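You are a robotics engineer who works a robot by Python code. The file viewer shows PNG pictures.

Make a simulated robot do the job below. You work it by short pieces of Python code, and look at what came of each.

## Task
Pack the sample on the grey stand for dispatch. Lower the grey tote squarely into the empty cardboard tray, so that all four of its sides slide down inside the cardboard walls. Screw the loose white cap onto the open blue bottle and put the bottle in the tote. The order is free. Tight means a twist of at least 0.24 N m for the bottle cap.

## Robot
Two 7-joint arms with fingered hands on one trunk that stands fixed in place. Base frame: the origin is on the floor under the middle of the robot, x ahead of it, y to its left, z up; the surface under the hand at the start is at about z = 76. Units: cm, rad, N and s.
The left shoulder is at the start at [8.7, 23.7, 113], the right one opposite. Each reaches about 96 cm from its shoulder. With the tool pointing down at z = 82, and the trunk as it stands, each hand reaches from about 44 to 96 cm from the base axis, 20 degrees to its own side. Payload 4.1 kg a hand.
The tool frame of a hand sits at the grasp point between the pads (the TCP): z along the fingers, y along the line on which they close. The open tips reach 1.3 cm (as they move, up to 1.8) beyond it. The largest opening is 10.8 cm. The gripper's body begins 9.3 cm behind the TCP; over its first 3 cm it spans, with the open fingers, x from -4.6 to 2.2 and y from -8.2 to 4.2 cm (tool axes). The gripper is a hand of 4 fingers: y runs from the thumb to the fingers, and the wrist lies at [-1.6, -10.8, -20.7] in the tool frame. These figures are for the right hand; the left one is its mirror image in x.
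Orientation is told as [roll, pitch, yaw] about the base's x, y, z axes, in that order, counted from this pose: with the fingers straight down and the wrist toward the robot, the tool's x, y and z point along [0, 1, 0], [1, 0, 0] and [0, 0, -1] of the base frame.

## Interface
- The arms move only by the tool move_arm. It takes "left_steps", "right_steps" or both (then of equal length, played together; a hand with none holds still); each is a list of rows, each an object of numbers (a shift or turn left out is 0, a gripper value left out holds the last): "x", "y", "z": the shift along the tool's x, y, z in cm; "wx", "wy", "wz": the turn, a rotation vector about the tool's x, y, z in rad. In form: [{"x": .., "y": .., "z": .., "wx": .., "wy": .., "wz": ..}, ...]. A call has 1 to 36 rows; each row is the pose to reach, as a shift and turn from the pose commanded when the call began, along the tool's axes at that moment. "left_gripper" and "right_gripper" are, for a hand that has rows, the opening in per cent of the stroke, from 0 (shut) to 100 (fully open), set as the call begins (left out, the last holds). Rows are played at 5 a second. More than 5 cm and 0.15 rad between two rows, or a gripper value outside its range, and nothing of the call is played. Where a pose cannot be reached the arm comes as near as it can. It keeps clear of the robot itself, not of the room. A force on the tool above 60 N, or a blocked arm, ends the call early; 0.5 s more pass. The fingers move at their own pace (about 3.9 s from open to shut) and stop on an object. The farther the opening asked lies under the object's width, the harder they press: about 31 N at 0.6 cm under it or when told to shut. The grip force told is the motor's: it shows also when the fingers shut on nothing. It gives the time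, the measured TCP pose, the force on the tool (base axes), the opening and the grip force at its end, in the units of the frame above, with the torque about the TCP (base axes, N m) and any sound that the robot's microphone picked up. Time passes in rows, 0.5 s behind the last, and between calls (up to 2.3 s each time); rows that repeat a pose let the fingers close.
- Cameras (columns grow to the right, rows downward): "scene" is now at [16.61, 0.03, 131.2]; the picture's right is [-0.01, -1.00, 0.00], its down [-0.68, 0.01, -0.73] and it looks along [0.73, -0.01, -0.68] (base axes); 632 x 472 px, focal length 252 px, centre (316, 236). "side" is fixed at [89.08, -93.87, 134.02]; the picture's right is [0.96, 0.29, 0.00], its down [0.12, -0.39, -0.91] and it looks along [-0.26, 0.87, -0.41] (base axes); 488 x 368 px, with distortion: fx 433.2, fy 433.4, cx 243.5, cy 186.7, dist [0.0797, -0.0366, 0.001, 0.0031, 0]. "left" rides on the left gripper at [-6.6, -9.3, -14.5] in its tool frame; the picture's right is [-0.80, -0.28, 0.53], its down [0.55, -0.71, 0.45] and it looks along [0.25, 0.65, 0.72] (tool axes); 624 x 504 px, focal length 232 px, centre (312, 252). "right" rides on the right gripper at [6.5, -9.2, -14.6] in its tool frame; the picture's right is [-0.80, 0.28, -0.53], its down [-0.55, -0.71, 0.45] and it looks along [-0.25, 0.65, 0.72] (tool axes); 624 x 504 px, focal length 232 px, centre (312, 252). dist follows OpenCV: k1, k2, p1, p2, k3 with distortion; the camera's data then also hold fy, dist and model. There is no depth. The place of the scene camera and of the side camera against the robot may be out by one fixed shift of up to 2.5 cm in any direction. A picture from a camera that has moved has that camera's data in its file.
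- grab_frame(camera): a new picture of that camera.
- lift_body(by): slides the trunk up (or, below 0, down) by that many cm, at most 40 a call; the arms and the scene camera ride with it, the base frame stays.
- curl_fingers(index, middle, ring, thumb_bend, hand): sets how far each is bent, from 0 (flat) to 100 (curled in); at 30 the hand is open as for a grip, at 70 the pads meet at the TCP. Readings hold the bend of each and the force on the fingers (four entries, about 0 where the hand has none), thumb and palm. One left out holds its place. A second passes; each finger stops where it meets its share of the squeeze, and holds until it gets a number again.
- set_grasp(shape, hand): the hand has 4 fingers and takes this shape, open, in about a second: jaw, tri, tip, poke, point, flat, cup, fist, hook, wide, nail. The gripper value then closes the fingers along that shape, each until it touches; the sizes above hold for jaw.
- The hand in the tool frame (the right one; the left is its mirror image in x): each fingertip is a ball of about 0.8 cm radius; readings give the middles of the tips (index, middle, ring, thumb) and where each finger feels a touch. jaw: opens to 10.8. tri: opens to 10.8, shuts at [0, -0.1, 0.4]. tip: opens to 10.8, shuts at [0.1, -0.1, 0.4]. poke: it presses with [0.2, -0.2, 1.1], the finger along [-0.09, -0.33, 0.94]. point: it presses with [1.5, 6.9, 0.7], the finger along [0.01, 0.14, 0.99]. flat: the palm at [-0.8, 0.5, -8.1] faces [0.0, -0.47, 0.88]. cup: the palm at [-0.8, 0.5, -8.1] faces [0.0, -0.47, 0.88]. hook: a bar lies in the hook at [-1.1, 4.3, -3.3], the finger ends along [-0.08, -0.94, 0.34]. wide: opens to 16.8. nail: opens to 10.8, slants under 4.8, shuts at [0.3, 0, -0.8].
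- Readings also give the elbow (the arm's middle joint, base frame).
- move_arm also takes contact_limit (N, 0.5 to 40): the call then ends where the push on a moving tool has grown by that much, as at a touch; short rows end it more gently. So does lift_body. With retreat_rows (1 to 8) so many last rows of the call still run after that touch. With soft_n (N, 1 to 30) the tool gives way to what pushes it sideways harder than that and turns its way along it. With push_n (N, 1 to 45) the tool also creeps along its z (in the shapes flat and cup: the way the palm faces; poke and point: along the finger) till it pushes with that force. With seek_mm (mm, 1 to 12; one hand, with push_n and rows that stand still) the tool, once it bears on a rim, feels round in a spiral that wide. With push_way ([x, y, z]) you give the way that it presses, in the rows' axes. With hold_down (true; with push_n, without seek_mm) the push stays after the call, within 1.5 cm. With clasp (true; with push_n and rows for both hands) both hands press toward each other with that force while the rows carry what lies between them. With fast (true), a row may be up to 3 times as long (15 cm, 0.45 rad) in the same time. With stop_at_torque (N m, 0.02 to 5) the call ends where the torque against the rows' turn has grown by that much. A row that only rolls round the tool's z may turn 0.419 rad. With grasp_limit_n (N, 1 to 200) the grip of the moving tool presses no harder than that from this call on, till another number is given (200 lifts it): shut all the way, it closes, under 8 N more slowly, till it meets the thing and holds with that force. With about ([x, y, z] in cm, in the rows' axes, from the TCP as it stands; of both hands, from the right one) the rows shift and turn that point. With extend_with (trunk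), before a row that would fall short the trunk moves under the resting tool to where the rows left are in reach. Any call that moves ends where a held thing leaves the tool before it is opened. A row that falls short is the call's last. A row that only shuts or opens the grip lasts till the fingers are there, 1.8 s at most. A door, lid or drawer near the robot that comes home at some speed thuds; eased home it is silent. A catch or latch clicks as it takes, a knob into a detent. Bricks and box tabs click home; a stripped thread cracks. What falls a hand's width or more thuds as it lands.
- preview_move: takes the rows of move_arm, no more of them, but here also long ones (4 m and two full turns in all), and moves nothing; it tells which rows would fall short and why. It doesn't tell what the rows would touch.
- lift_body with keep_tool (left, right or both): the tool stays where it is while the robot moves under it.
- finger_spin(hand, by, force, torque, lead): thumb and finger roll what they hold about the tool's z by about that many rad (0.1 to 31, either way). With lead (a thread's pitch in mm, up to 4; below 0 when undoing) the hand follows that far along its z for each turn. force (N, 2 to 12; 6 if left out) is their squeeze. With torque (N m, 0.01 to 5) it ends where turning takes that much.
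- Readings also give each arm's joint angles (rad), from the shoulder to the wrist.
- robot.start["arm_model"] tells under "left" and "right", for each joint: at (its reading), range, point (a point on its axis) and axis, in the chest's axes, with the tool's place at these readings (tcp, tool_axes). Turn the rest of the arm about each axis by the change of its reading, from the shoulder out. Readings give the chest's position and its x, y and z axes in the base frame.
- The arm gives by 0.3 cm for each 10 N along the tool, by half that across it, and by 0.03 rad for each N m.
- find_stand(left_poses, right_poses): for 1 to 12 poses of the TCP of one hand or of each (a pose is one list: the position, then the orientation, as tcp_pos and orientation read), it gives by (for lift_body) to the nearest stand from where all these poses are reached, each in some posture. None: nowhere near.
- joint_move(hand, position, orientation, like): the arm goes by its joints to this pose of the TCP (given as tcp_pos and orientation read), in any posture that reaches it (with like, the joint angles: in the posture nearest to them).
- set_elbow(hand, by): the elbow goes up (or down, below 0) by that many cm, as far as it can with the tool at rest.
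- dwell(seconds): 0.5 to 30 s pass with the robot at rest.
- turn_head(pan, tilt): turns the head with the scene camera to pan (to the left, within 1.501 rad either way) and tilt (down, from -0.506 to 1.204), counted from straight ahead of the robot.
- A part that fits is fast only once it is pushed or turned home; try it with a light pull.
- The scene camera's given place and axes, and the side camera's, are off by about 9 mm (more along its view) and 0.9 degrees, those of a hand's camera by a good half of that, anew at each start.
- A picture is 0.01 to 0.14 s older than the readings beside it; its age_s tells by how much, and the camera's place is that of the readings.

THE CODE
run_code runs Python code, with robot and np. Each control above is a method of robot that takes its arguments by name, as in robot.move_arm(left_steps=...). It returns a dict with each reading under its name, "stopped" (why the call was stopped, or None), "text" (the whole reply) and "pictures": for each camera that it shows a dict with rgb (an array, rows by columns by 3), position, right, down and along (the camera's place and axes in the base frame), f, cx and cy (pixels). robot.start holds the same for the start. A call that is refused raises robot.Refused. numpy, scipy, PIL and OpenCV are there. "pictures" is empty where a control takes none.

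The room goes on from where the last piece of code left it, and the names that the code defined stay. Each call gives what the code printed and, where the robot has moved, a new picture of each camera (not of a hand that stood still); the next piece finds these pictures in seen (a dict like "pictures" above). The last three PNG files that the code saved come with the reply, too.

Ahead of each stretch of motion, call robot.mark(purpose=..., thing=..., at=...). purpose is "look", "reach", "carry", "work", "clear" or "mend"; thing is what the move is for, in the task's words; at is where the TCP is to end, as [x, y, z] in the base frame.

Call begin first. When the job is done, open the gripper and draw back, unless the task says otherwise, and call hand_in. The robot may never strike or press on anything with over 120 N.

Request:
begin()

```text
The code runs in /workdir/runs/start0.
time_s: 0.0
left_tcp_pos: [54.34, 42.54, 118.13]
left_orientation: [-0.001, 0.003, -0.001]
left_wrist_force: [0.5, 0.2, 0.2]
left_ft_torque: [0.01, -0.01, 0.03]
left_gripper_width: 10.76
left_gripper_force: 0.0
left_shape: jaw
left_bend: [30.0, 30.0, 30.0, 30.0]
left_finger forces: [0.1, 0.1, 0.0, 0.1, 0.0, 0.0]
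left_fingertips: [[-0.86, 6.12, 0.45], [0.94, 6.09, 0.43], [2.82, 6.27, -0.02], [0.71, -6.03, 0.23]]
left_joint angles: [0.878, 1.463, -0.077, 2.08, 1.489, -1.761, 0.759]
left_elbow: [22.57, 59.32, 116.03]
right_tcp_pos: [65.21, -4.87, 110.85]
right_orientation: [-0.002, 0.002, -0.002]
right_wrist_force: [-0.4, 0.4, 0.3]
right_ft_torque: [0.01, 0.01, -0.01]
right_gripper_width: 10.81
right_gripper_force: 0.0
right_shape: jaw
right_bend: [30.0, 30.0, 30.0, 30.0]
right_finger forces: [0.0, 0.1, 0.1, 0.1, 0.0, 0.0]
right_fingertips: [[0.89, 6.08, 0.39], [-1.02, 6.21, 0.47], [-2.79, 6.19, 0.05], [-0.72, -6.02, 0.21]]
right_joint angles: [1.703, 0.827, -1.084, 1.564, -1.887, 1.559, -2.063]
right_elbow: [43.29, -37.71, 125.42]
trunk travel left (down, up): [-62.9, 31.1]
chest position: [0.48, 0.15, 112.17]
chest axes: [[1.0, 0.0, -0.004], [0.0, 1.0, -0.0013], [0.004, 0.0013, 1.0]]
head pan, tilt: [-0.014, 0.745]
at 0 s; pictures: scene, right, left, side
```

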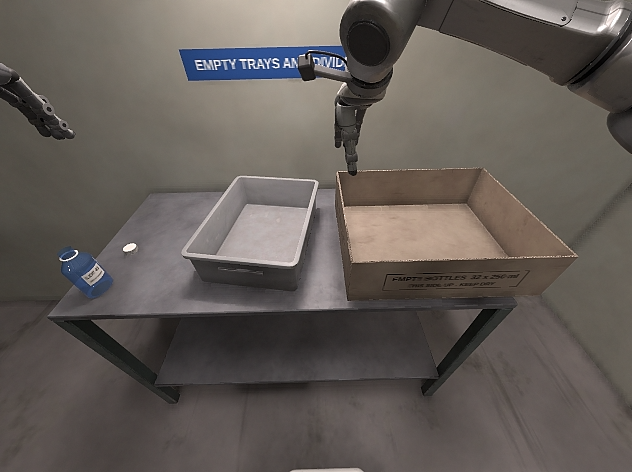

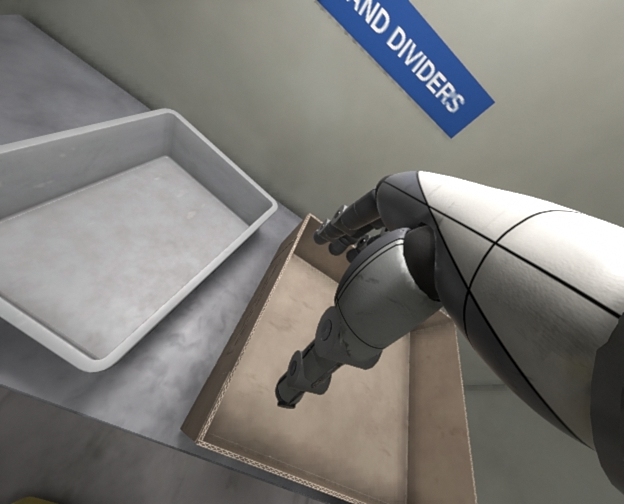

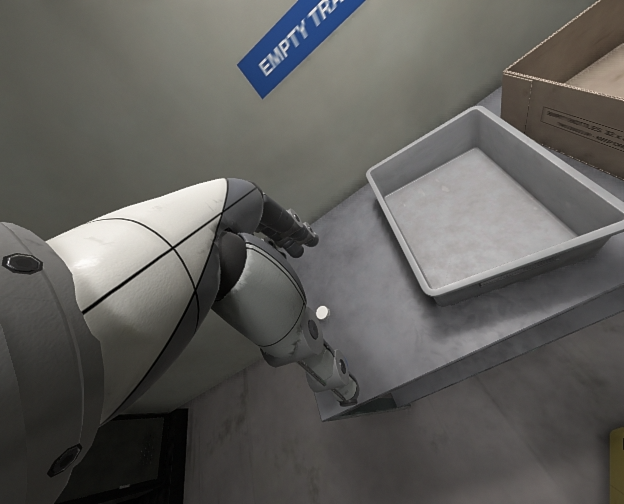

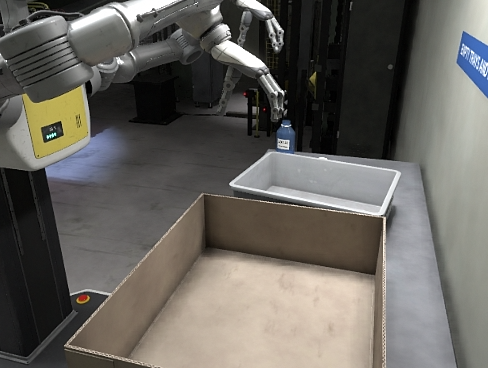

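```python
import numpy as np, cv2, json
from PIL import Image
S=robot.start
print(S.keys())
for k,v in S['pictures'].items():
    print(k,{a:(np.round(b,4).tolist() if not isinstance(b,str) else b) for a,b in v.items() if a!='rgb'})
print(json.dumps(S['arm_model'],default=lambda o:np.array(o).tolist()))
def up(img,name,box=None,s=3):
    im=Image.fromarray(img)
    if box: im=im.crop(box)
    im=im.resize((int(im.width*s),int(im.height*s)),Image.BICUBIC); im.save(name)
P0=S['pictures']
up(P0['scene']['rgb'],'a.png',(30,150,330,340),5)
up(P0['scene']['rgb'],'b.png',(310,150,610,340),5)
up(P0['side']['rgb'],'c.png',None,3)
```

```text
dict_keys(['stopped', 'text', 'time_s', 'left_tcp_pos', 'left_orientation', 'left_wrist_force', 'left_ft_torque', 'left_gripper_width', 'left_gripper_force', 'left_shape', 'left_bend', 'left_finger forces', 'left_fingertips', 'left_joint angles', 'left_elbow', 'right_tcp_pos', 'right_orientation', 'right_wrist_force', 'right_ft_torque', 'right_gripper_width', 'right_gripper_force', 'right_shape', 'right_bend', 'right_finger forces', 'right_fingertips', 'right_joint angles', 'right_elbow', 'trunk travel left (down, up)', 'chest position', 'chest axes', 'head pan, tilt', 'pictures', 'arm_model'])
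scene {'position': [16.61, 0.03, 131.2], 'right': [-0.0133, -0.9999, 0.0014], 'down': [-0.6814, 0.008, -0.7318], 'along': [0.7318, -0.0107, -0.6815], 'f': 252.2, 'cx': 316.0, 'cy': 236.0, 'age_s': 0.095}
right {'position': [55.93, 1.67, 125.4], 'right': [0.2848, -0.797, 0.5327], 'down': [-0.7061, -0.5502, -0.4456], 'along': [0.6483, -0.2492, -0.7194], 'f': 232.5, 'cx': 312.0, 'cy': 252.0, 'age_s': 0.073}
left {'position': [45.13, 36.17, 132.83], 'right': [-0.2839, -0.7985, -0.5307], 'down': [-0.7072, 0.5482, -0.4464], 'along': [0.6475, 0.2486, -0.7203], 'f': 232.5, 'cx': 312.0, 'cy': 252.0, 'age_s': 0.088}
side {'position': [89.08, -93.87, 134.02], 'right': [0.9581, 0.2864, 0.0], 'down': [0.1174, -0.3929, -0.9121], 'along': [-0.2612, 0.8739, -0.4101], 'f': 433.2, 'cx': 243.5, 'cy': 186.7, 'fy': 433.4, 'dist': [0.0797, -0.0366, 0.001, 0.0031, 0.0], 'model': 'radial', 'age_s': 0.099}
{"left": {"at": [0.87773, 1.46189, -0.07592, 2.08096, 1.48894, -1.76104, 0.75904], "range": [[-1.15192, 2.96706], [-0.40143, 2.56563], [-2.56563, 2.56563], [0.03491, 2.51327], [-2.86234, 2.86234], [-2.00713, 2.00713], [-3.00197, 3.00197]], "point": [[6.55, 16.42, 0.08], [8.22, 23.54, 0.85], [11.73, 34.47, 1.2], [22.1, 59.21, 4.19], [28.76, 54.3, 11.47], [42.45, 43.83, 27.26], [45.79, 43.84, 22.89]], "axis": [[0.0012, -0.9549, -0.2968], [0.6359, -0.2283, 0.7372], [-0.3058, -0.9516, -0.0309], [0.6583, -0.1878, -0.729], [-0.451, 0.6769, -0.5817], [-0.5468, -0.7247, -0.4194], [-0.6074, -0.0014, 0.7944]], "slides": [false, false, false, false, false, false, false], "tcp": [53.42, 42.25, 6.64], "tool_axes": [[0.0001, 1.0, 0.0018], [1.0, -0.0001, 0.007], [0.007, 0.0018, -1.0]]}, "right": {"at": [1.70431, 0.82659, -1.08315, 1.56399, -1.8874, 1.55858, -2.06315], "range": [[-1.15192, 2.96706], [-0.40143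, 2.56563], [-2.56563, 2.56563], [0.03491, 2.51327], [-2.86234, 2.86234], [-2.00713, 2.00713], [-3.00197, 3.00197]], "point": [[6.55, -16.72, 0.03], [8.69, -23.35, 2.39], [18.52, -28.48, 5.39], [42.65, -37.66, 13.27], [49.38, -29.78, 17.03], [53.4, -6.92, 19.81], [56.74, -6.91, 15.44]], "axis": [[-0.0012, -0.9557, 0.2942], [0.1369, -0.2916, -0.9467], [0.8558, -0.4465, 0.2613], [-0.3547, -0.1388, 0.9246], [0.3824, 0.8809, 0.2789], [-0.7004, 0.4732, -0.5344], [0.6073, 0.0018, -0.7944]], "slides": [false, false, false, false, false, false, false], "tcp": [64.36, -5.26, -0.81], "tool_axes": [[-0.0006, 1.0, 0.0018], [1.0, 0.0006, 0.0069], [0.0069, 0.0018, -1.0]]}}
at 0 s; pictures: a.png, b.png, c.png
```

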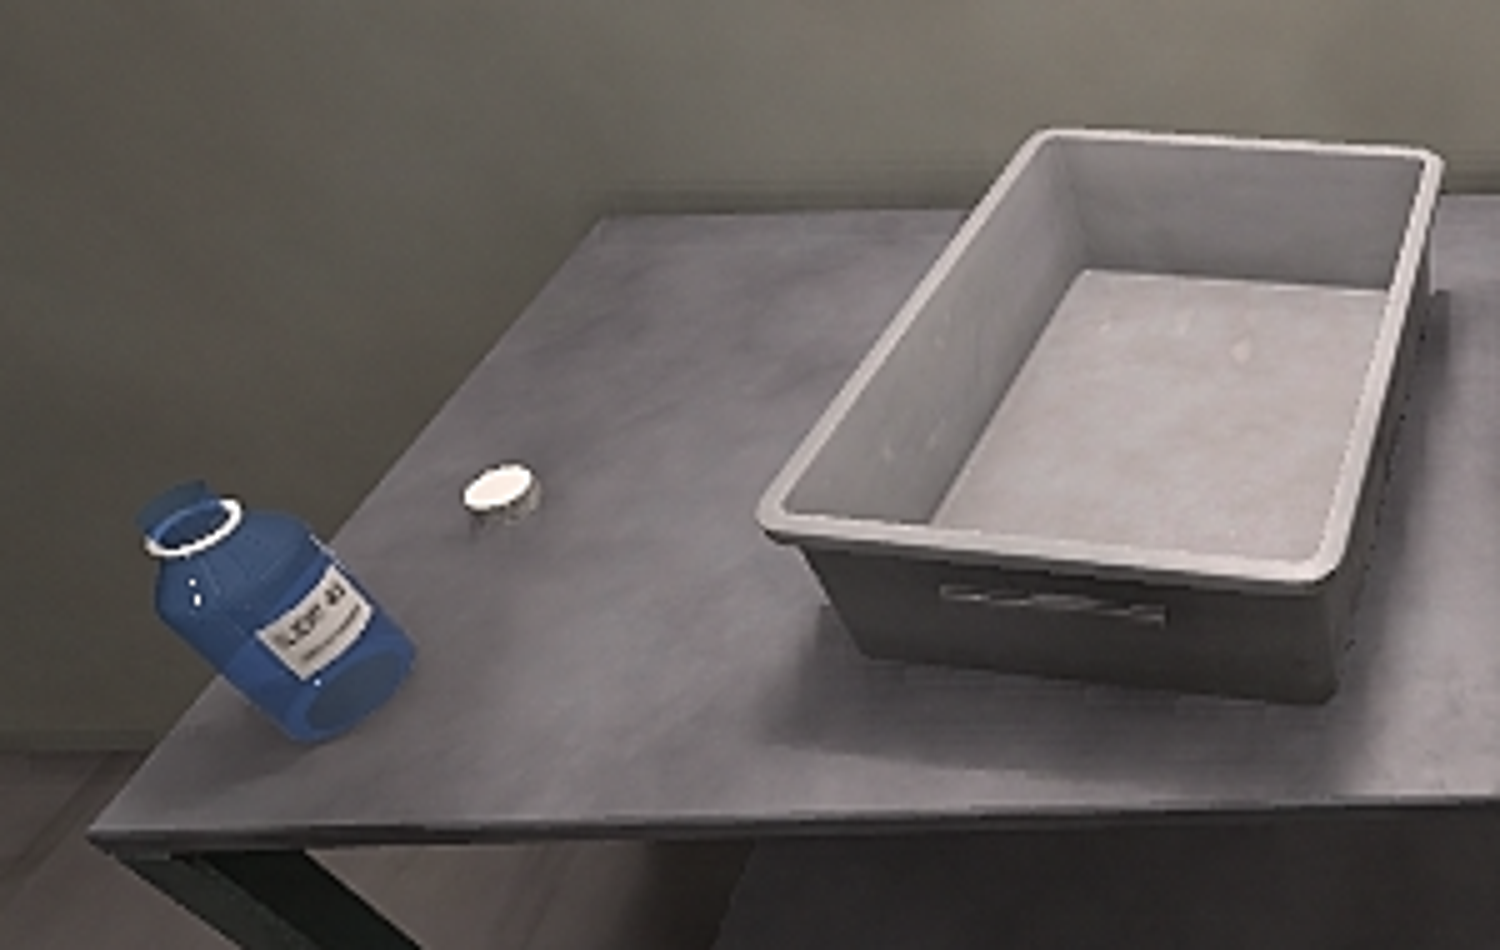

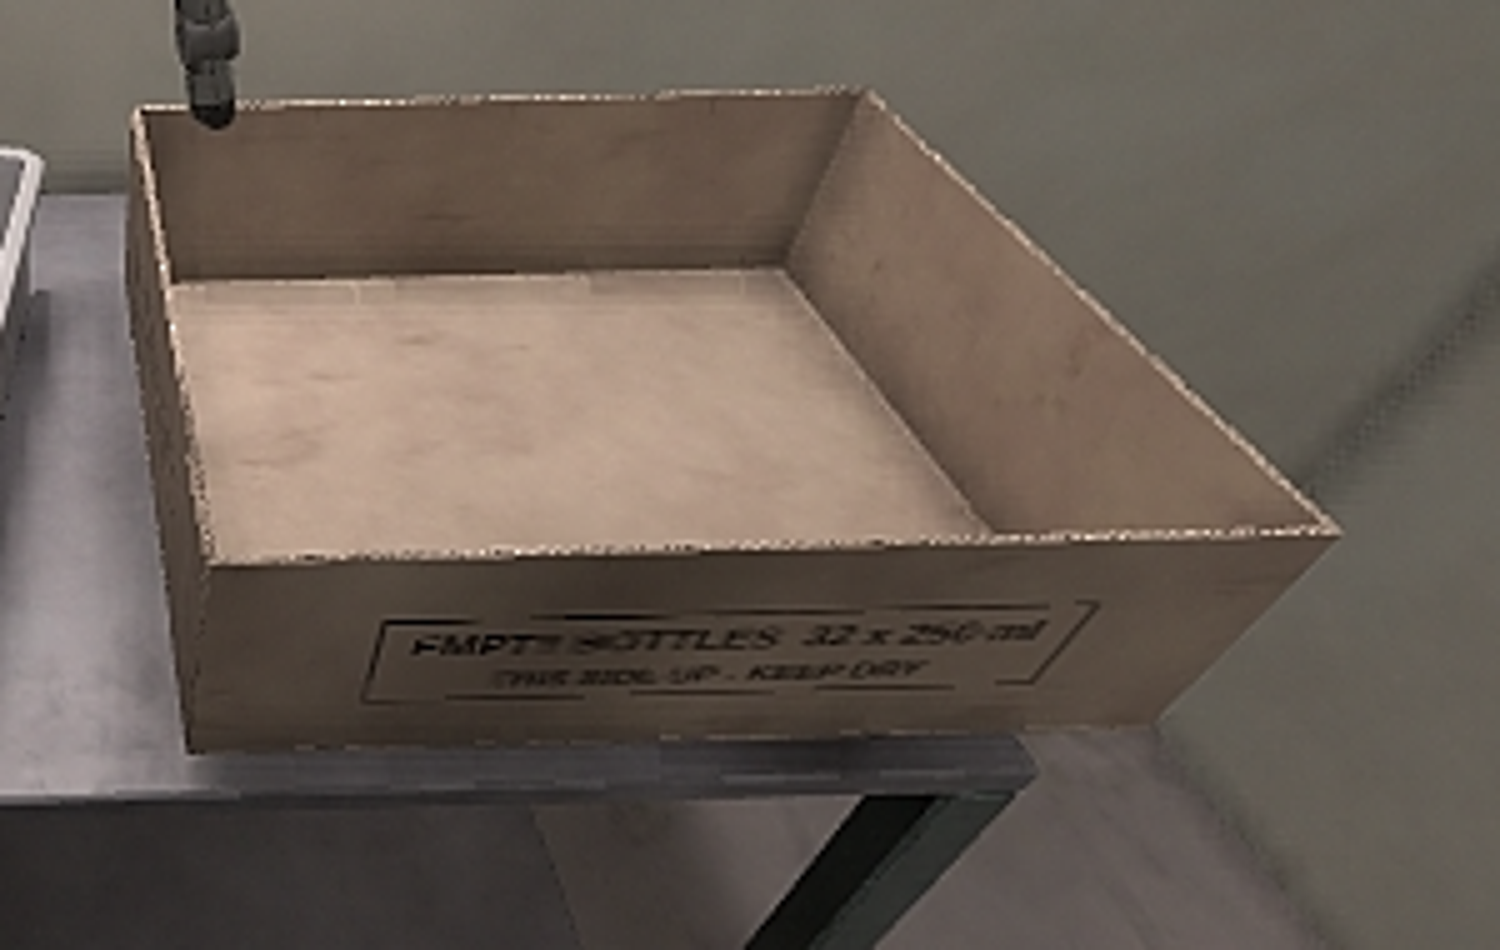

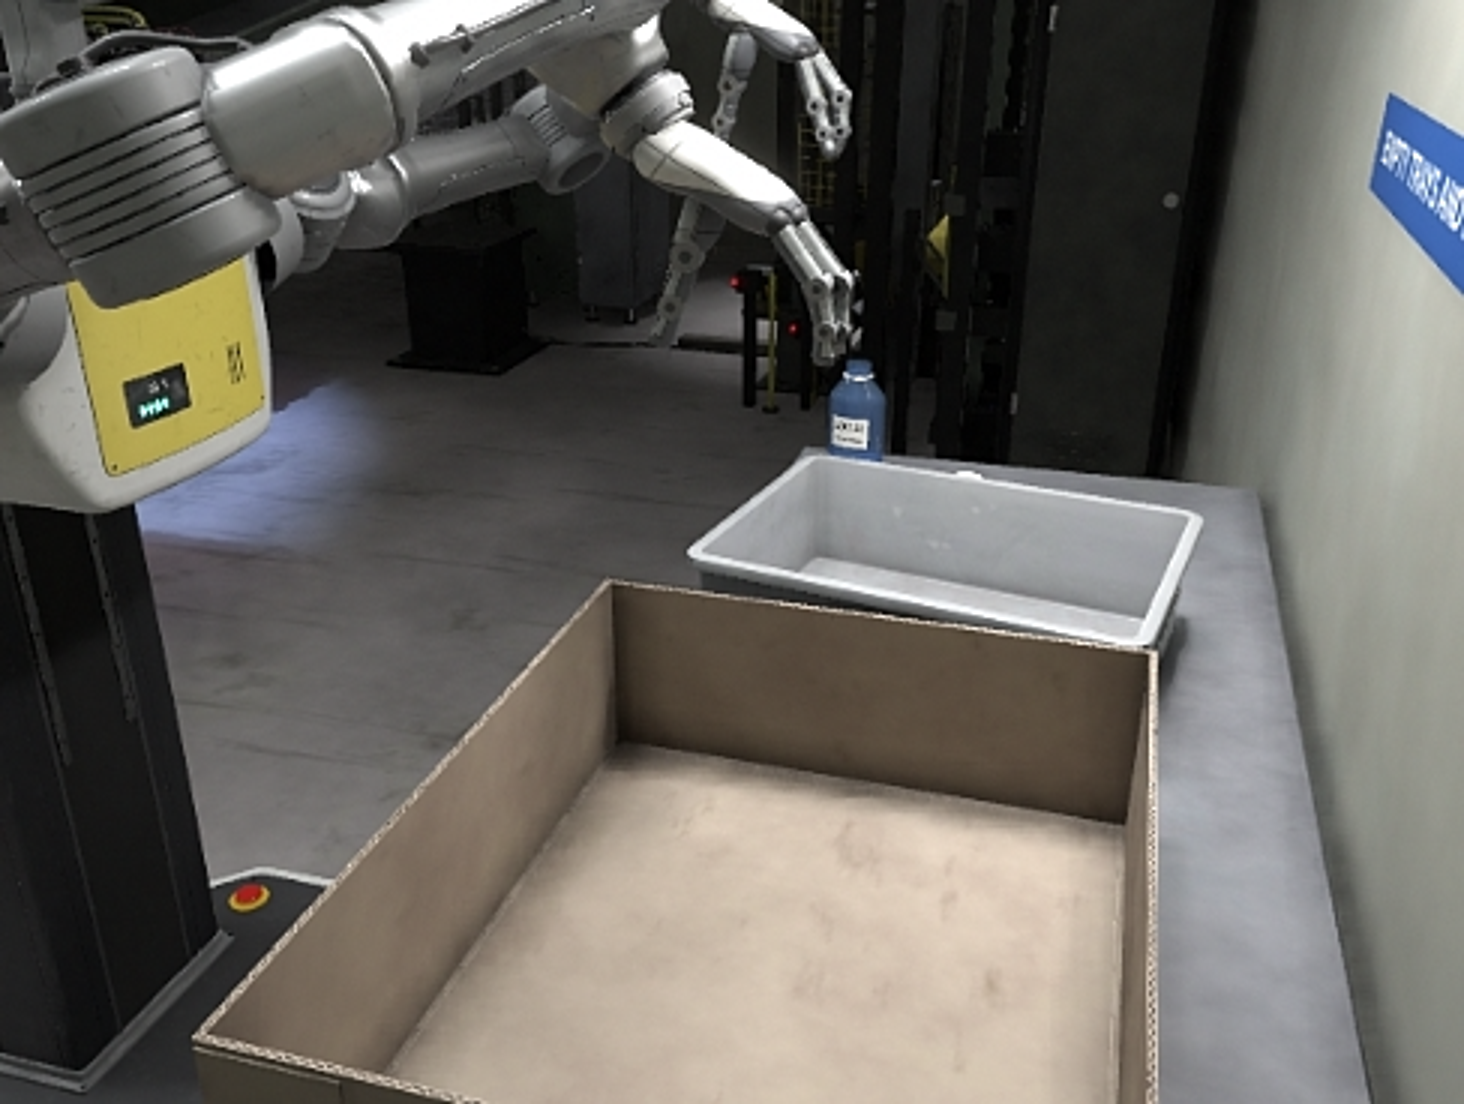

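```python
up(P0['right']['rgb'],'a.png',(0,80,500,504),3)
up(P0['left']['rgb'],'b.png',(290,0,624,430),3)
```

```text
at 0 s; pictures: a.png, b.png
```

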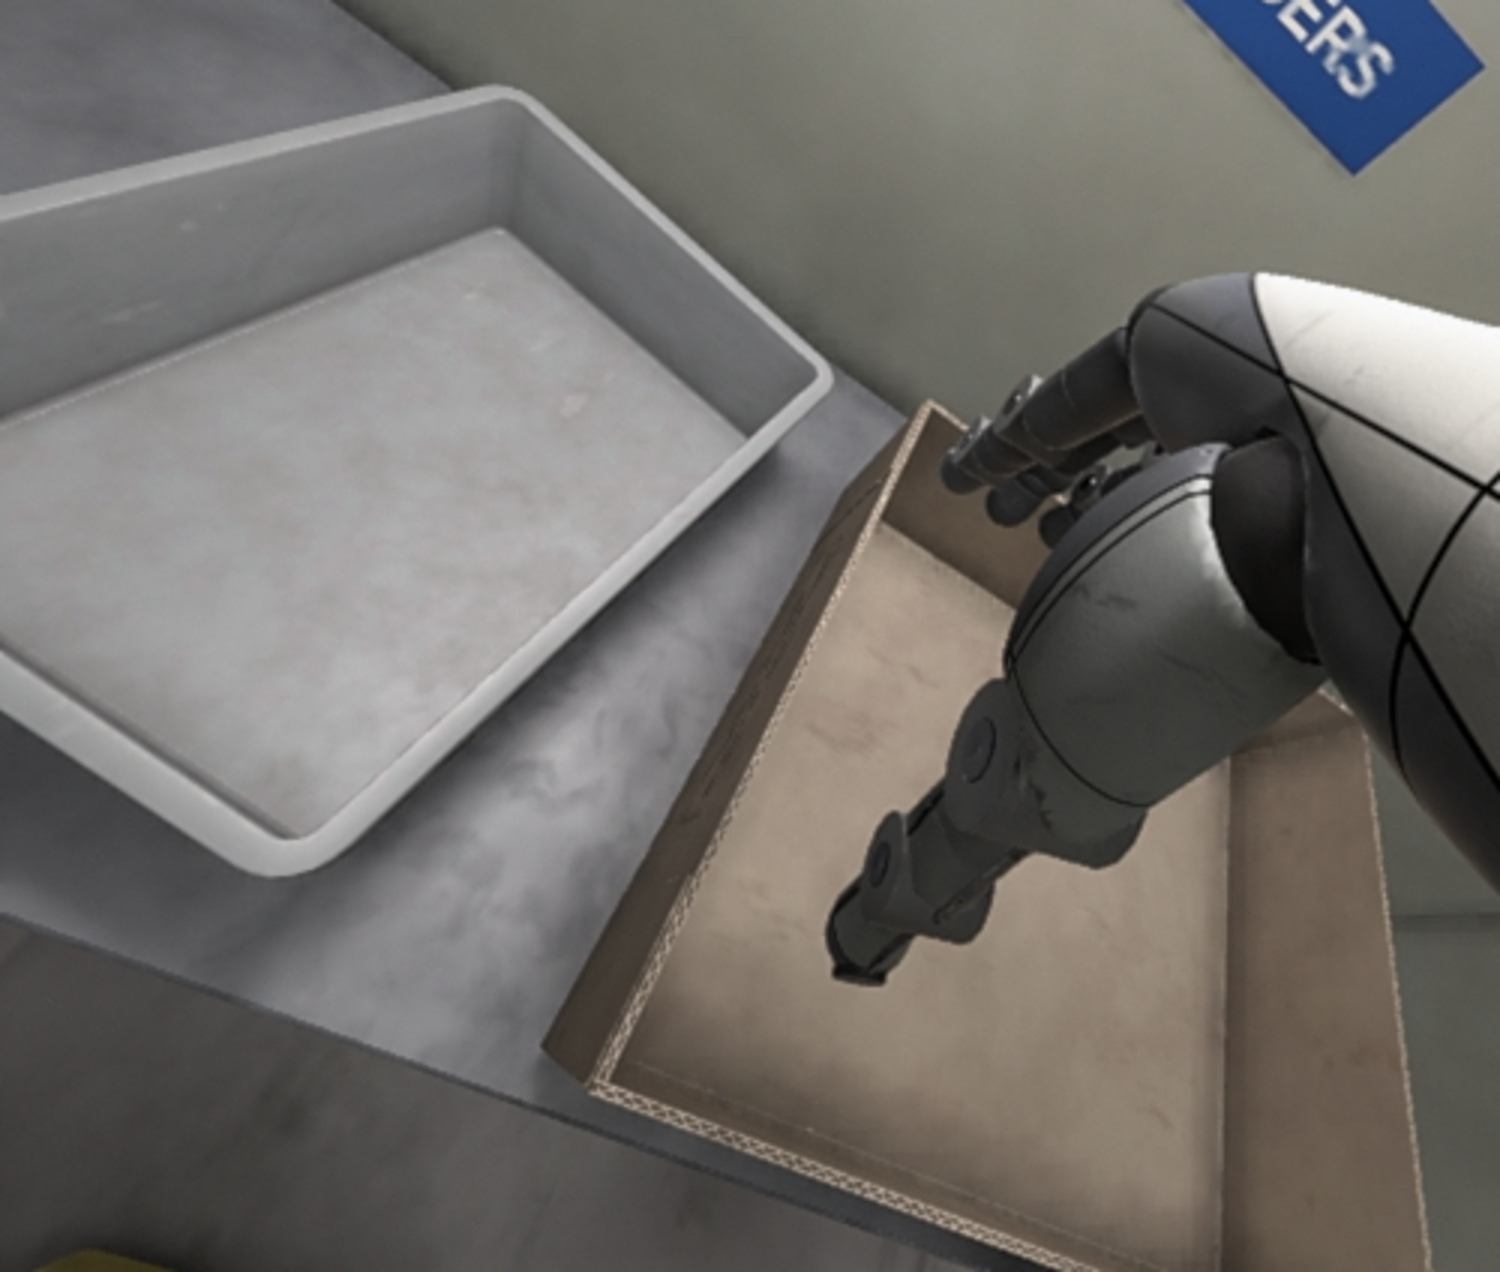

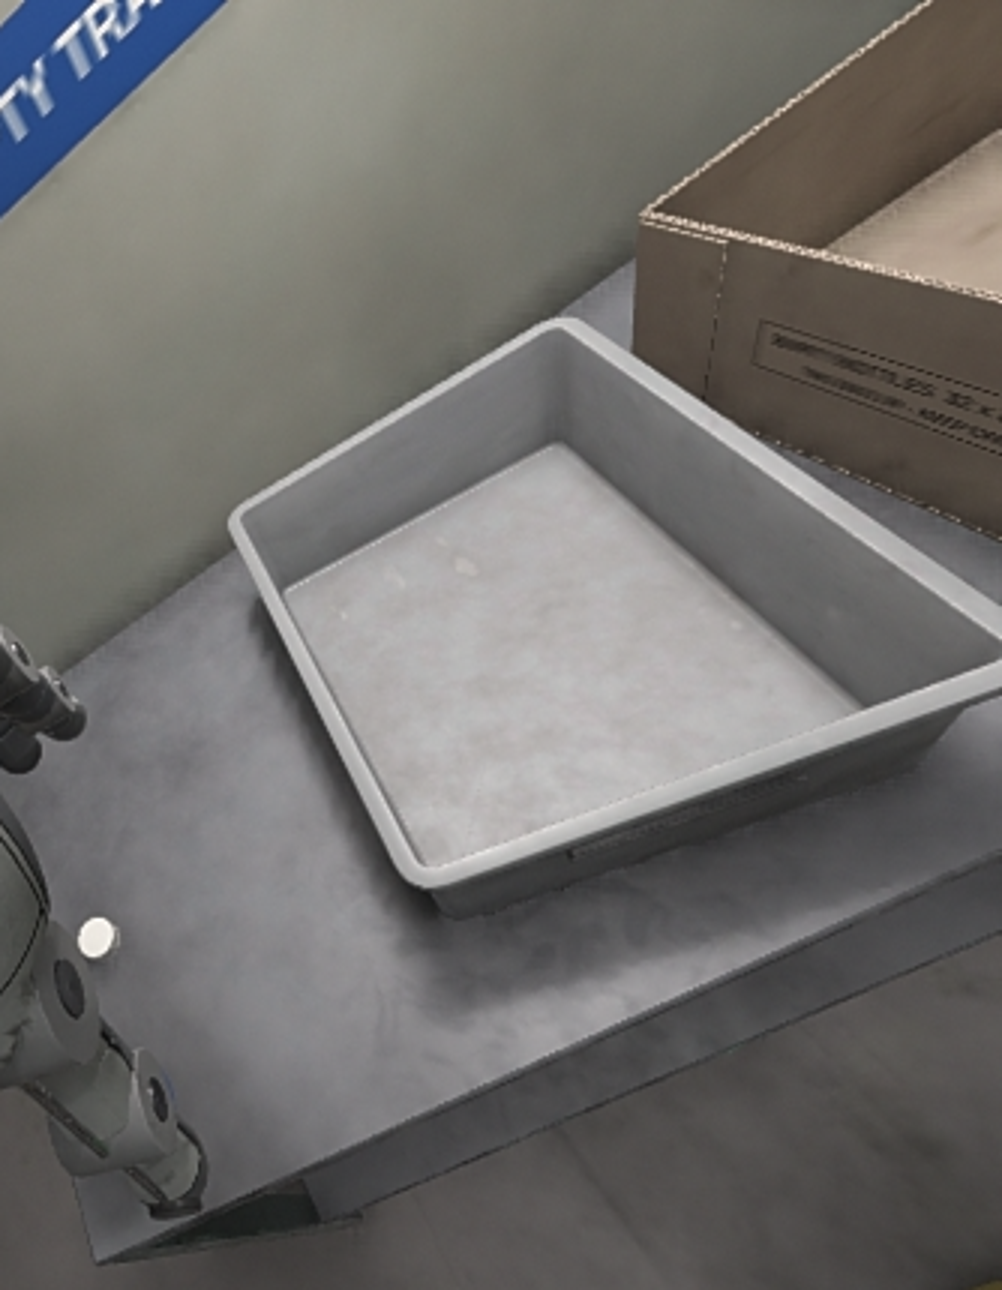

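```python
from scipy.spatial.transform import Rotation as Rot
from scipy.optimize import least_squares
def camR(c): return np.array([c['right'],c['down'],c['along']],float).T
def ray(c,u,v):
    if 'dist' in c:
        K=np.array([[c['f'],0,c['cx']],[0,c['fy'],c['cy']],[0,0,1.]])
        p=cv2.undistortPoints(np.array([[[u,v]]],float),K,np.array(c['dist'],float))[0,0]
    else: p=[(u-c['cx'])/c['f'],(v-c['cy'])/c['f']]
    d=camR(c)@np.array([p[0],p[1],1.]); return np.array(c['position'],float),d/np.linalg.norm(d)
def proj(c,X):
    X=np.atleast_2d(np.array(X,float)); q=(X-np.array(c['position']))@camR(c)
    x=q[:,0]/q[:,2]; y=q[:,1]/q[:,2]
    if 'dist' in c:
        k1,k2,p1,p2,k3=c['dist']; r2=x*x+y*y; s=1+k1*r2+k2*r2**2+k3*r2**3
        x,y=x*s+2*p1*x*y+p2*(r2+2*x*x), y*s+p1*(r2+2*y*y)+2*p2*x*y
    return np.stack([c['f']*x+c['cx'],c.get('fy',c['f'])*y+c['cy']],1)
def onz(c,u,v,z):
    o,d=ray(c,u,v); return o+d*(z-o[2])/d[2]
def tri(obs):
    A=np.zeros((3,3));b=np.zeros(3)
    for c,u,v in obs:
        o,d=ray(c,u,v); M=np.eye(3)-np.outer(d,d); A+=M;b+=M@o
    X=np.linalg.solve(A,b)
    return X,[np.round(proj(c,X)[0]-[u,v],1).tolist() for c,u,v in obs]
sa=lambda X,Y:('scene',30+X/5,150+Y/5)
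sb=lambda X,Y:('scene',310+X/5,150+Y/5)
sd=lambda X,Y:('side',X/3,Y/3)
rr=lambda X,Y:('right',X/3,80+Y/3)
ll=lambda X,Y:('left',290+X/3,Y/3)
OBS={
'toteFL':[sa(1035,126),sd(805,453),rr(508,80),ll(223,517)],
'toteFR':[sa(1448,150),sd(1206,515)][:1]+[rr(840,378),ll(567,312)],
'toteNR':[sa(1335,589),rr(280,893),sd(683,555)],
'toteNL':[sa(748,527),ll(418,897)],
'trayFL':[sb(133,107),sd(1158,651),rr(928,400),ll(640,214)],
'trayNL':[sb(208,566),sd(607,579),rr(590,1092)],
'trayNR':[sb(1342,535),sd(192,1040)],
'trayNLb':[sb(190,752),rr(542,1047)],
'tabNL':[sa(88,828),ll(95,1263),sd(805,447)],
'tabFL':[sa(605,217),sd(1255,490)],
'cap':[sa(497,487),ll(96,937),sd(968,473)],
'botTop':[sa(180,512),sd(859,362)],
}
OBS['toteFL']=[sa(1035,126),sd(1206,514),rr(508,80),ll(223,517)]
OBS['toteNL']=[sa(748,527),ll(418,897),sd(809,453)]
for k,o in OBS.items():
    X,e=tri([(P0[c],u,v) for c,u,v in o]); print(k,np.round(X,1),e)
```

```text
toteFL [99.1 28.4 87.3] [[-3.8, -6.0], [0.3, 0.4], [2.8, 10.8], [0.8, 1.7]]
toteFR [95.9 -1.5 86.2] [[-2.5, -3.9], [2.3, 7.8], [-2.7, 2.7]]
toteNR [55.1  5.5 86.7] [[-7.2, -4.2], [7.2, 13.3], [0.4, 2.1]]
toteNL [59.7 33.8 86.7] [[-4.4, -5.1], [5.7, 2.5], [0.2, 3.2]]
trayFL [94.9 -7.1 90.3] [[-2.7, -4.9], [2.1, 0.4], [0.0, 7.5], [0.5, 2.4]]
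trayNL [53.1 -7.3 89.8] [[-4.6, -2.8], [0.7, 2.4], [2.6, 11.3]]
trayNR [ 53.1 -57.7  90.4] [[-0.7, -0.2], [-0.9, 0.2]]
trayNLb [54.  -7.9 72.7] [[-4.3, 0.4], [6.5, 2.5]]
tabNL [51.  68.6 74.6] [[-7.9, -5.5], [4.8, 2.0], [-0.0, 3.1]]
tabFL [106.6  67.6  74.4] [[-2.1, -4.1], [-2.6, 4.3]]
cap [73.7 58.7 76.5] [[-5.0, -6.3], [3.4, 1.9], [-0.9, 3.8]]
botTop [58.9 58.8 89.3] [[-4.3, -6.6], [-2.5, 4.1]]
at 0 s; pictures: none, as the robot has not moved
```

```python
R0=np.array([[0,1,0],[1,0,0],[0,0,-1.]]).T
def o2R(o): return Rot.from_euler('xyz',o).as_matrix()@R0
def R2o(R): return Rot.from_matrix(R@R0.T).as_euler('xyz')
def tips(r,h): return np.array(r[h+'_tcp_pos'])+np.array(r[h+'_fingertips'])@o2R(r[h+'_orientation']).T
def show(c,name,box=None,s=3,pts=None,lines=None,circ=None):
    im=Image.fromarray(c['rgb']); 
    if box is None: box=(0,0,im.width,im.height)
    im=im.crop(box); im=np.array(im.resize((int(im.width*s),int(im.height*s)),Image.BICUBIC))
    f=lambda X:(proj(c,X)-box[:2])*s
    if pts is not None:
        for p in f(pts): cv2.drawMarker(im,tuple(int(round(a)) for a in p),(255,0,0),cv2.MARKER_CROSS,10,1)
    if circ is not None:
        for X,r in circ:
            p=f(X)[0]; d=np.linalg.norm(np.array(X)-c['position'])
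            cv2.circle(im,tuple(int(round(a)) for a in p),int(round(r/d*c['f']*s)),(0,255,0),1)
    if lines is not None:
        for L in lines:
            L=np.array(L,float)
            LL=np.concatenate([np.linspace(L[i],L[i+1],12) for i in range(len(L)-1)])
            q=(LL-np.array(c['position']))@camR(c); LL=LL[q[:,2]>2]
            if len(LL)>1: cv2.polylines(im,[np.round(f(LL)).astype(np.int32)],False,(0,255,0),1)
    if name: Image.fromarray(im).save(name)
    return im
tl,tr=tips(S,'left'),tips(S,'right')
cc=[(p,0.8) for p in np.vstack([tl,tr])]
a=show(P0['right'],None,(250,180,400,420),5,circ=cc[4:]); b=show(P0['left'],None,(230,180,380,420),5,circ=cc[:4])
Image.fromarray(np.hstack([a,b])).save('a.png')
a=show(P0['scene'],None,(0,70,100,190),7,circ=cc); b=show(P0['scene'],None,(300,70,400,190),7,circ=cc)
Image.fromarray(np.hstack([a,b])).save('b.png')
show(P0['side'],'c.png',(190,0,330,170),7,circ=cc);
```

```text
at 0 s; pictures: a.png, b.png, c.png
```

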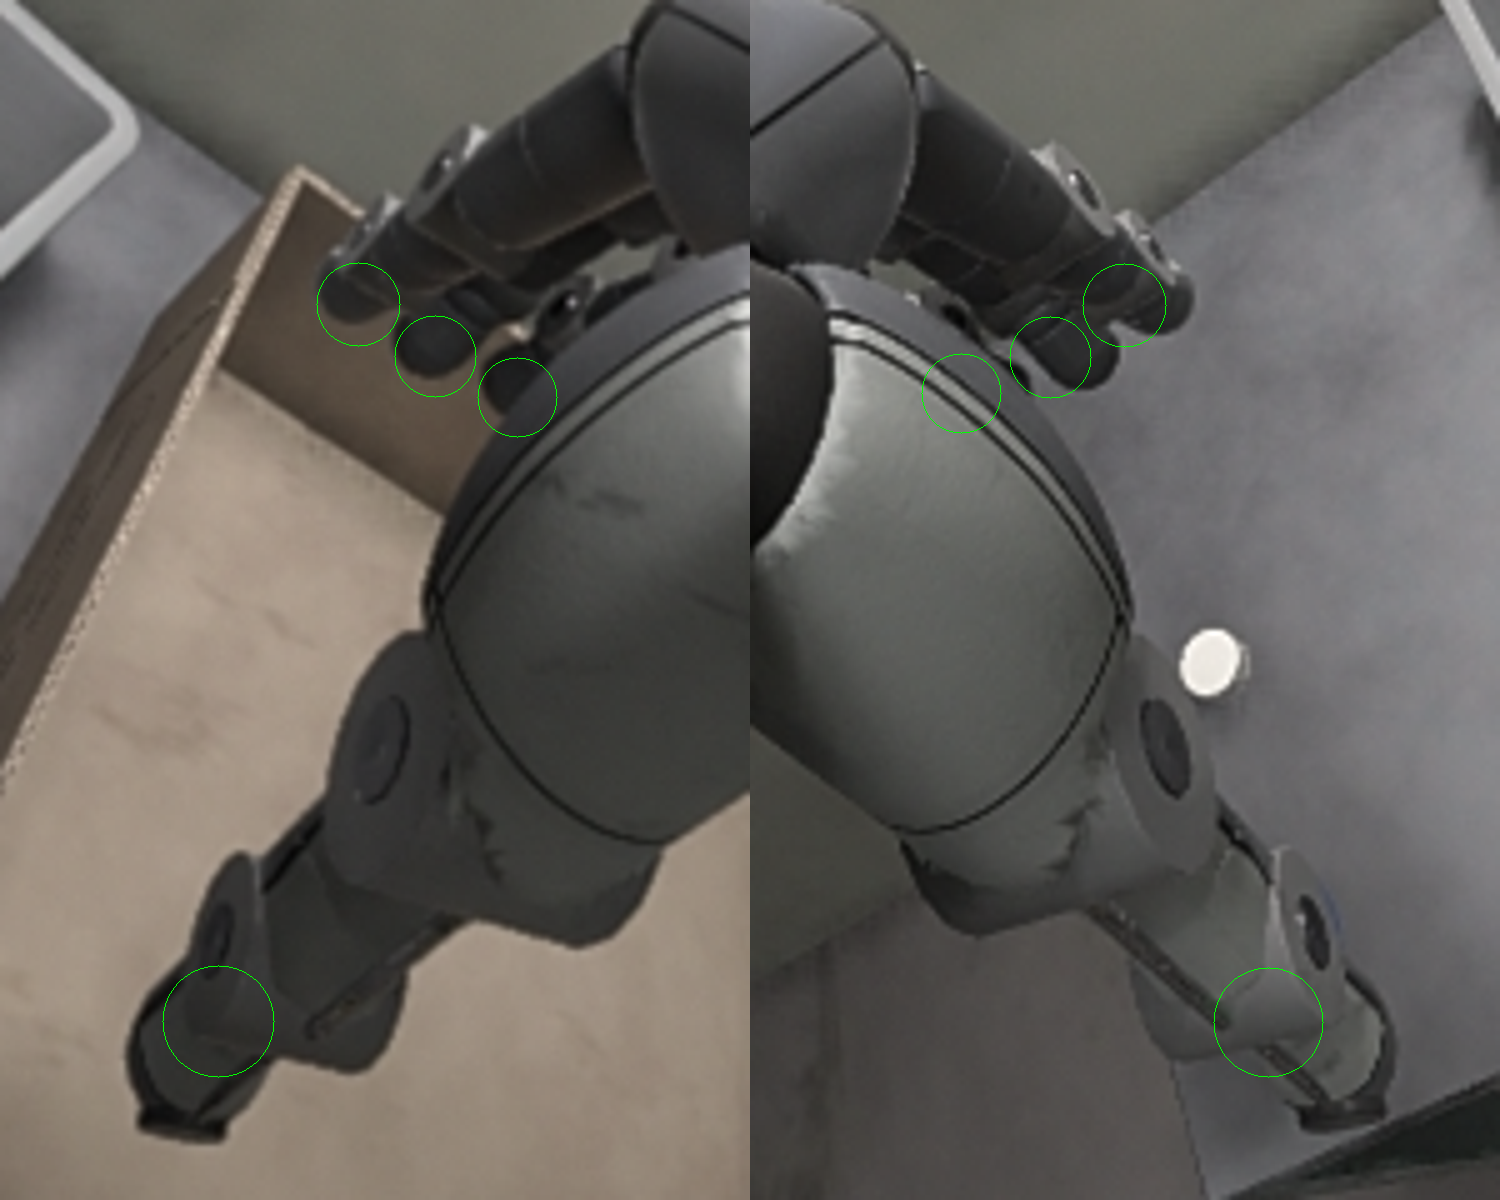

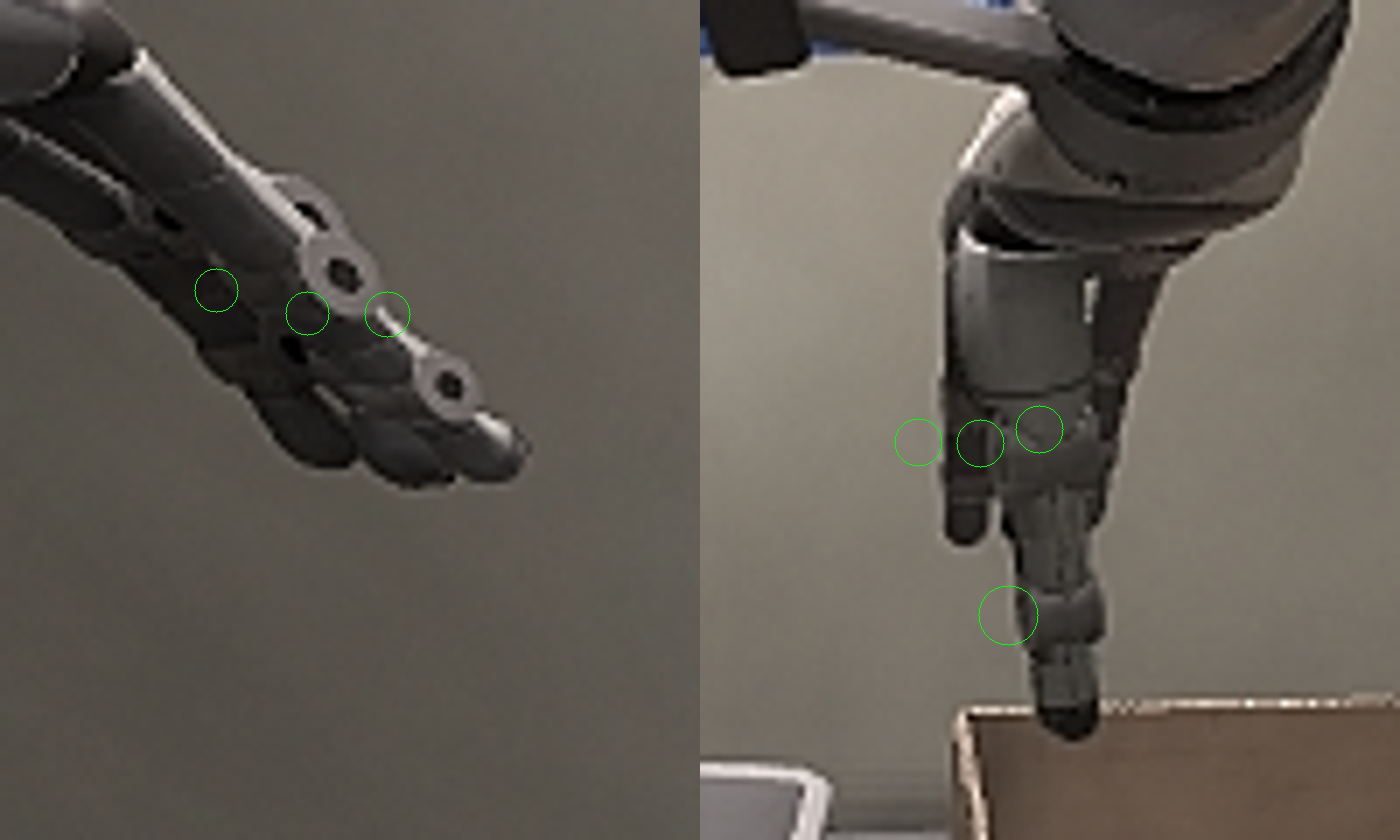

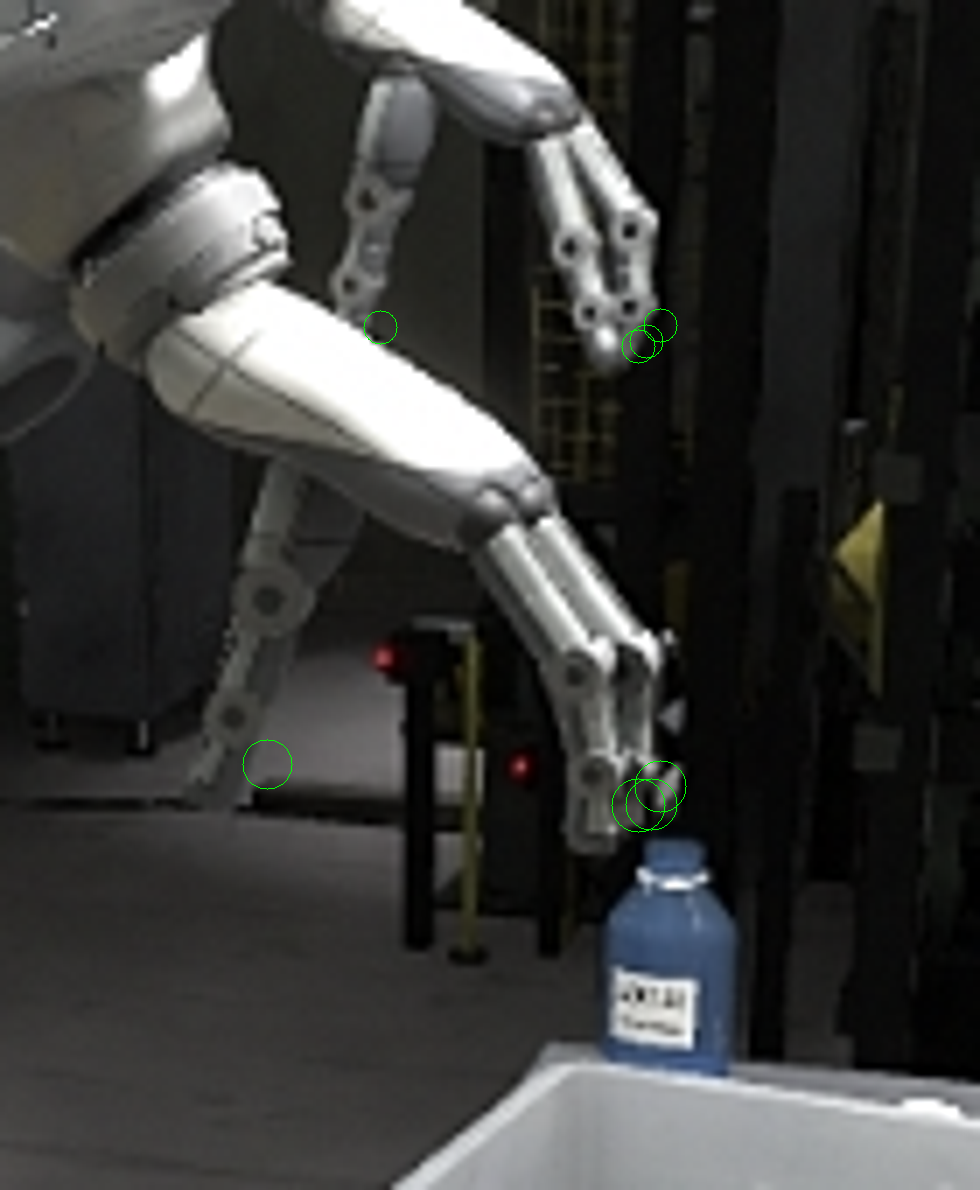

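```python
def adj(c,p):
    # p: shift (3, camera axes) and rotation (3, camera axes)
    R=camR(c); U,_,Vt=np.linalg.svd(R); R=U@Vt
    R2=R@Rot.from_rotvec(p[3:6]).as_matrix()
    d=dict(c); d['position']=np.array(c['position'])+R@p[:3]; d['right'],d['down'],d['along']=R2.T
    return d
CN=['scene','side','left','right']
FT=[('scene',tl[0],495/7,70+455/7,1),('scene',tl[1],425/7,70+460/7,1.5),('scene',tl[2],330/7,70+440/7,1.5),
('scene',tr[0],300+265/7,70+520/7,1),('scene',tr[3],300+370/7,70+705/7,2),
('side',tr[3],190+220/7,785/7,1.5),('side',tr[2],190+590/7,825/7,1.5),('side',tl[0],190+607/7,352/7,1.5),
('right',tr[0],250+355/5,180+287/5,1.5),('right',tr[1],250+433/5,180+340/5,1.5),
('left',tl[0],230+405/5,180+297/5,1.5),('left',tl[1],230+333/5,180+352/5,1.5)]
names=list(OBS)
X0=np.array([tri([(P0[c],u,v) for c,u,v in OBS[k]])[0] for k in names])
def res(p):
    cams={n:adj(P0[n],p[6*i:6*i+6]) for i,n in enumerate(CN)}
    X=dict(zip(names,p[24:].reshape(-1,3))); r=[]
    for k in names:
        for c,u,v in OBS[k]: r+=list((proj(cams[c],X[k])[0]-[u,v])/(1.2 if 'tote' in k else .7))
    for c,Xk,u,v,s in FT: r+=list((proj(cams[c],Xk)[0]-[u,v])/s)
    for i,(st,sr) in enumerate([(1.5,.011),(1.5,.011),(.35,.006),(.35,.006)]):
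        r+=list(p[6*i:6*i+3]/st)+list(p[6*i+3:6*i+6]/sr)
    for g in (['toteFL','toteFR','toteNR','toteNL'],['trayFL','trayNL','trayNR'],['trayNLb','tabNL','tabFL']):
        z=np.array([X[k][2] for k in g]); r+=list((z-z.mean())/.1)
    r+=list((X['trayNL'][:2]-X['trayNLb'][:2])/.1)
    return np.array(r)
sol=least_squares(res,np.r_[np.zeros(24),X0.ravel()])
print(sol.cost,len(sol.fun)); print(np.round(sol.x[:24].reshape(4,6),3))
CAL={n:sol.x[6*i:6*i+6] for i,n in enumerate(CN)}
XX=dict(zip(names,sol.x[24:].reshape(-1,3)))
for k in names: print(k,np.round(XX[k],2))
print(np.round(sol.fun,1))
C0={n:adj(P0[n],CAL[n]) for n in CN}
print(onz(C0['scene'],*sb(870,88)[1:],XX['trayFL'][2]))
```

```text
13.244460675451158 128
[[-1.455e+00 -1.952e+00 -6.930e-01  5.000e-03 -8.000e-03  1.700e-02]
 [ 1.663e+00 -1.037e+00  3.400e-01 -4.000e-03 -4.000e-03  0.000e+00]
 [-4.680e-01  1.390e-01  1.060e-01  2.000e-03 -6.000e-03 -1.000e-03]
 [ 8.300e-02  2.250e-01  5.250e-01 -4.000e-03 -0.000e+00 -2.000e-03]]
toteFL [99.94 29.19 87.87]
toteFR [95.15 -0.42 87.86]
toteNR [55.94  6.33 87.85]
toteNL [60.58 35.02 87.87]
trayFL [95.56 -6.44 90.96]
trayNL [54.09 -6.5  90.94]
trayNR [ 54.27 -56.64  90.93]
trayNLb [54.13 -6.55 76.19]
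tabNL [51.93 69.56 76.18]
tabFL [108.06  69.32  76.15]
cap [74.53 59.9  77.88]
botTop [60.25 61.02 90.52]
[ 0.   0.2 -0.  -0.3  0.2  0.2 -0.3  0.2 -0.3  0.2 -0.   0.3 -0.2 -0.4
 -1.5 -0.4  0.5  0.4 -0.3 -0.3  0.1  0.4 -0.1  0.   0.3  0.   0.3 -0.2
  0.2  0.  -0.4  0.1  0.1  0.1  0.8  0.   0.   0.   0.1 -0.2 -0.1 -0.2
 -0.1 -0.1 -0.4  0.4 -0.4 -0.   0.1  0.6  0.1 -0.2  0.5 -0.7  0.2 -0.1
 -0.1 -0.6 -0.  -0.7 -0.3  0.1 -0.7  0.8 -0.2 -0.5 -0.4  0.8  0.3  0.3
 -0.5 -0.2  0.2 -0.2  0.2  0.2 -0.3 -0.1  0.4 -0.1  0.3  0.1  0.5  0.2
  0.  -0.2  0.1 -0.   0.   0.3 -0.3 -0.  -1.  -1.3 -0.5  0.5 -0.7  1.6
  1.1 -0.7  0.2 -0.4 -0.3  0.  -1.3  0.4  0.3  0.3 -1.  -0.2  0.2  0.6
  1.5 -0.7 -0.  -0.3  0.   0.  -0.1  0.1  0.1 -0.  -0.1  0.2  0.  -0.2
 -0.4  0.5]
[ 95.58890073 -56.78580028  90.95627748]
at 0 s; pictures: none, as the robot has not moved
```

```python
def avg(cam,n=6):
    fr=[robot.grab_frame(camera=cam) for _ in range(n)]
    c=dict(fr[-1]['pictures'][cam]); c['rgb']=np.mean([f['pictures'][cam]['rgb'].astype(float) for f in fr],0).round().astype(np.uint8); return c
A0={n:avg(n) for n in CN}
C0={n:adj(A0[n],CAL[n]) for n in CN}
def rect(cx,cy,yaw,L,W,z):
    R=np.array([[np.cos(yaw),-np.sin(yaw)],[np.sin(yaw),np.cos(yaw)]])
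    q=np.array([[1,1],[1,-1],[-1,-1],[-1,1],[1,1]])*[L/2,W/2]@R.T+[cx,cy]
    return np.c_[q,np.full(5,z)]
Ls=[rect(77.9,17.55,-0.159,39.8,29.6,87.86),rect(74.87,-31.6,0,41.4,50.25,90.95)]
show(C0['scene'],'a.png',(170,150,600,320),3.6,lines=Ls)
show(C0['right'],'b.png',(0,80,500,504),3,lines=Ls)
show(C0['left'],'c.png',(340,0,624,330),4,lines=Ls);
print(robot.grab_frame(camera='scene')['text'])
```

```text
taken
at 0 s; pictures: a.png, b.png, c.png
```

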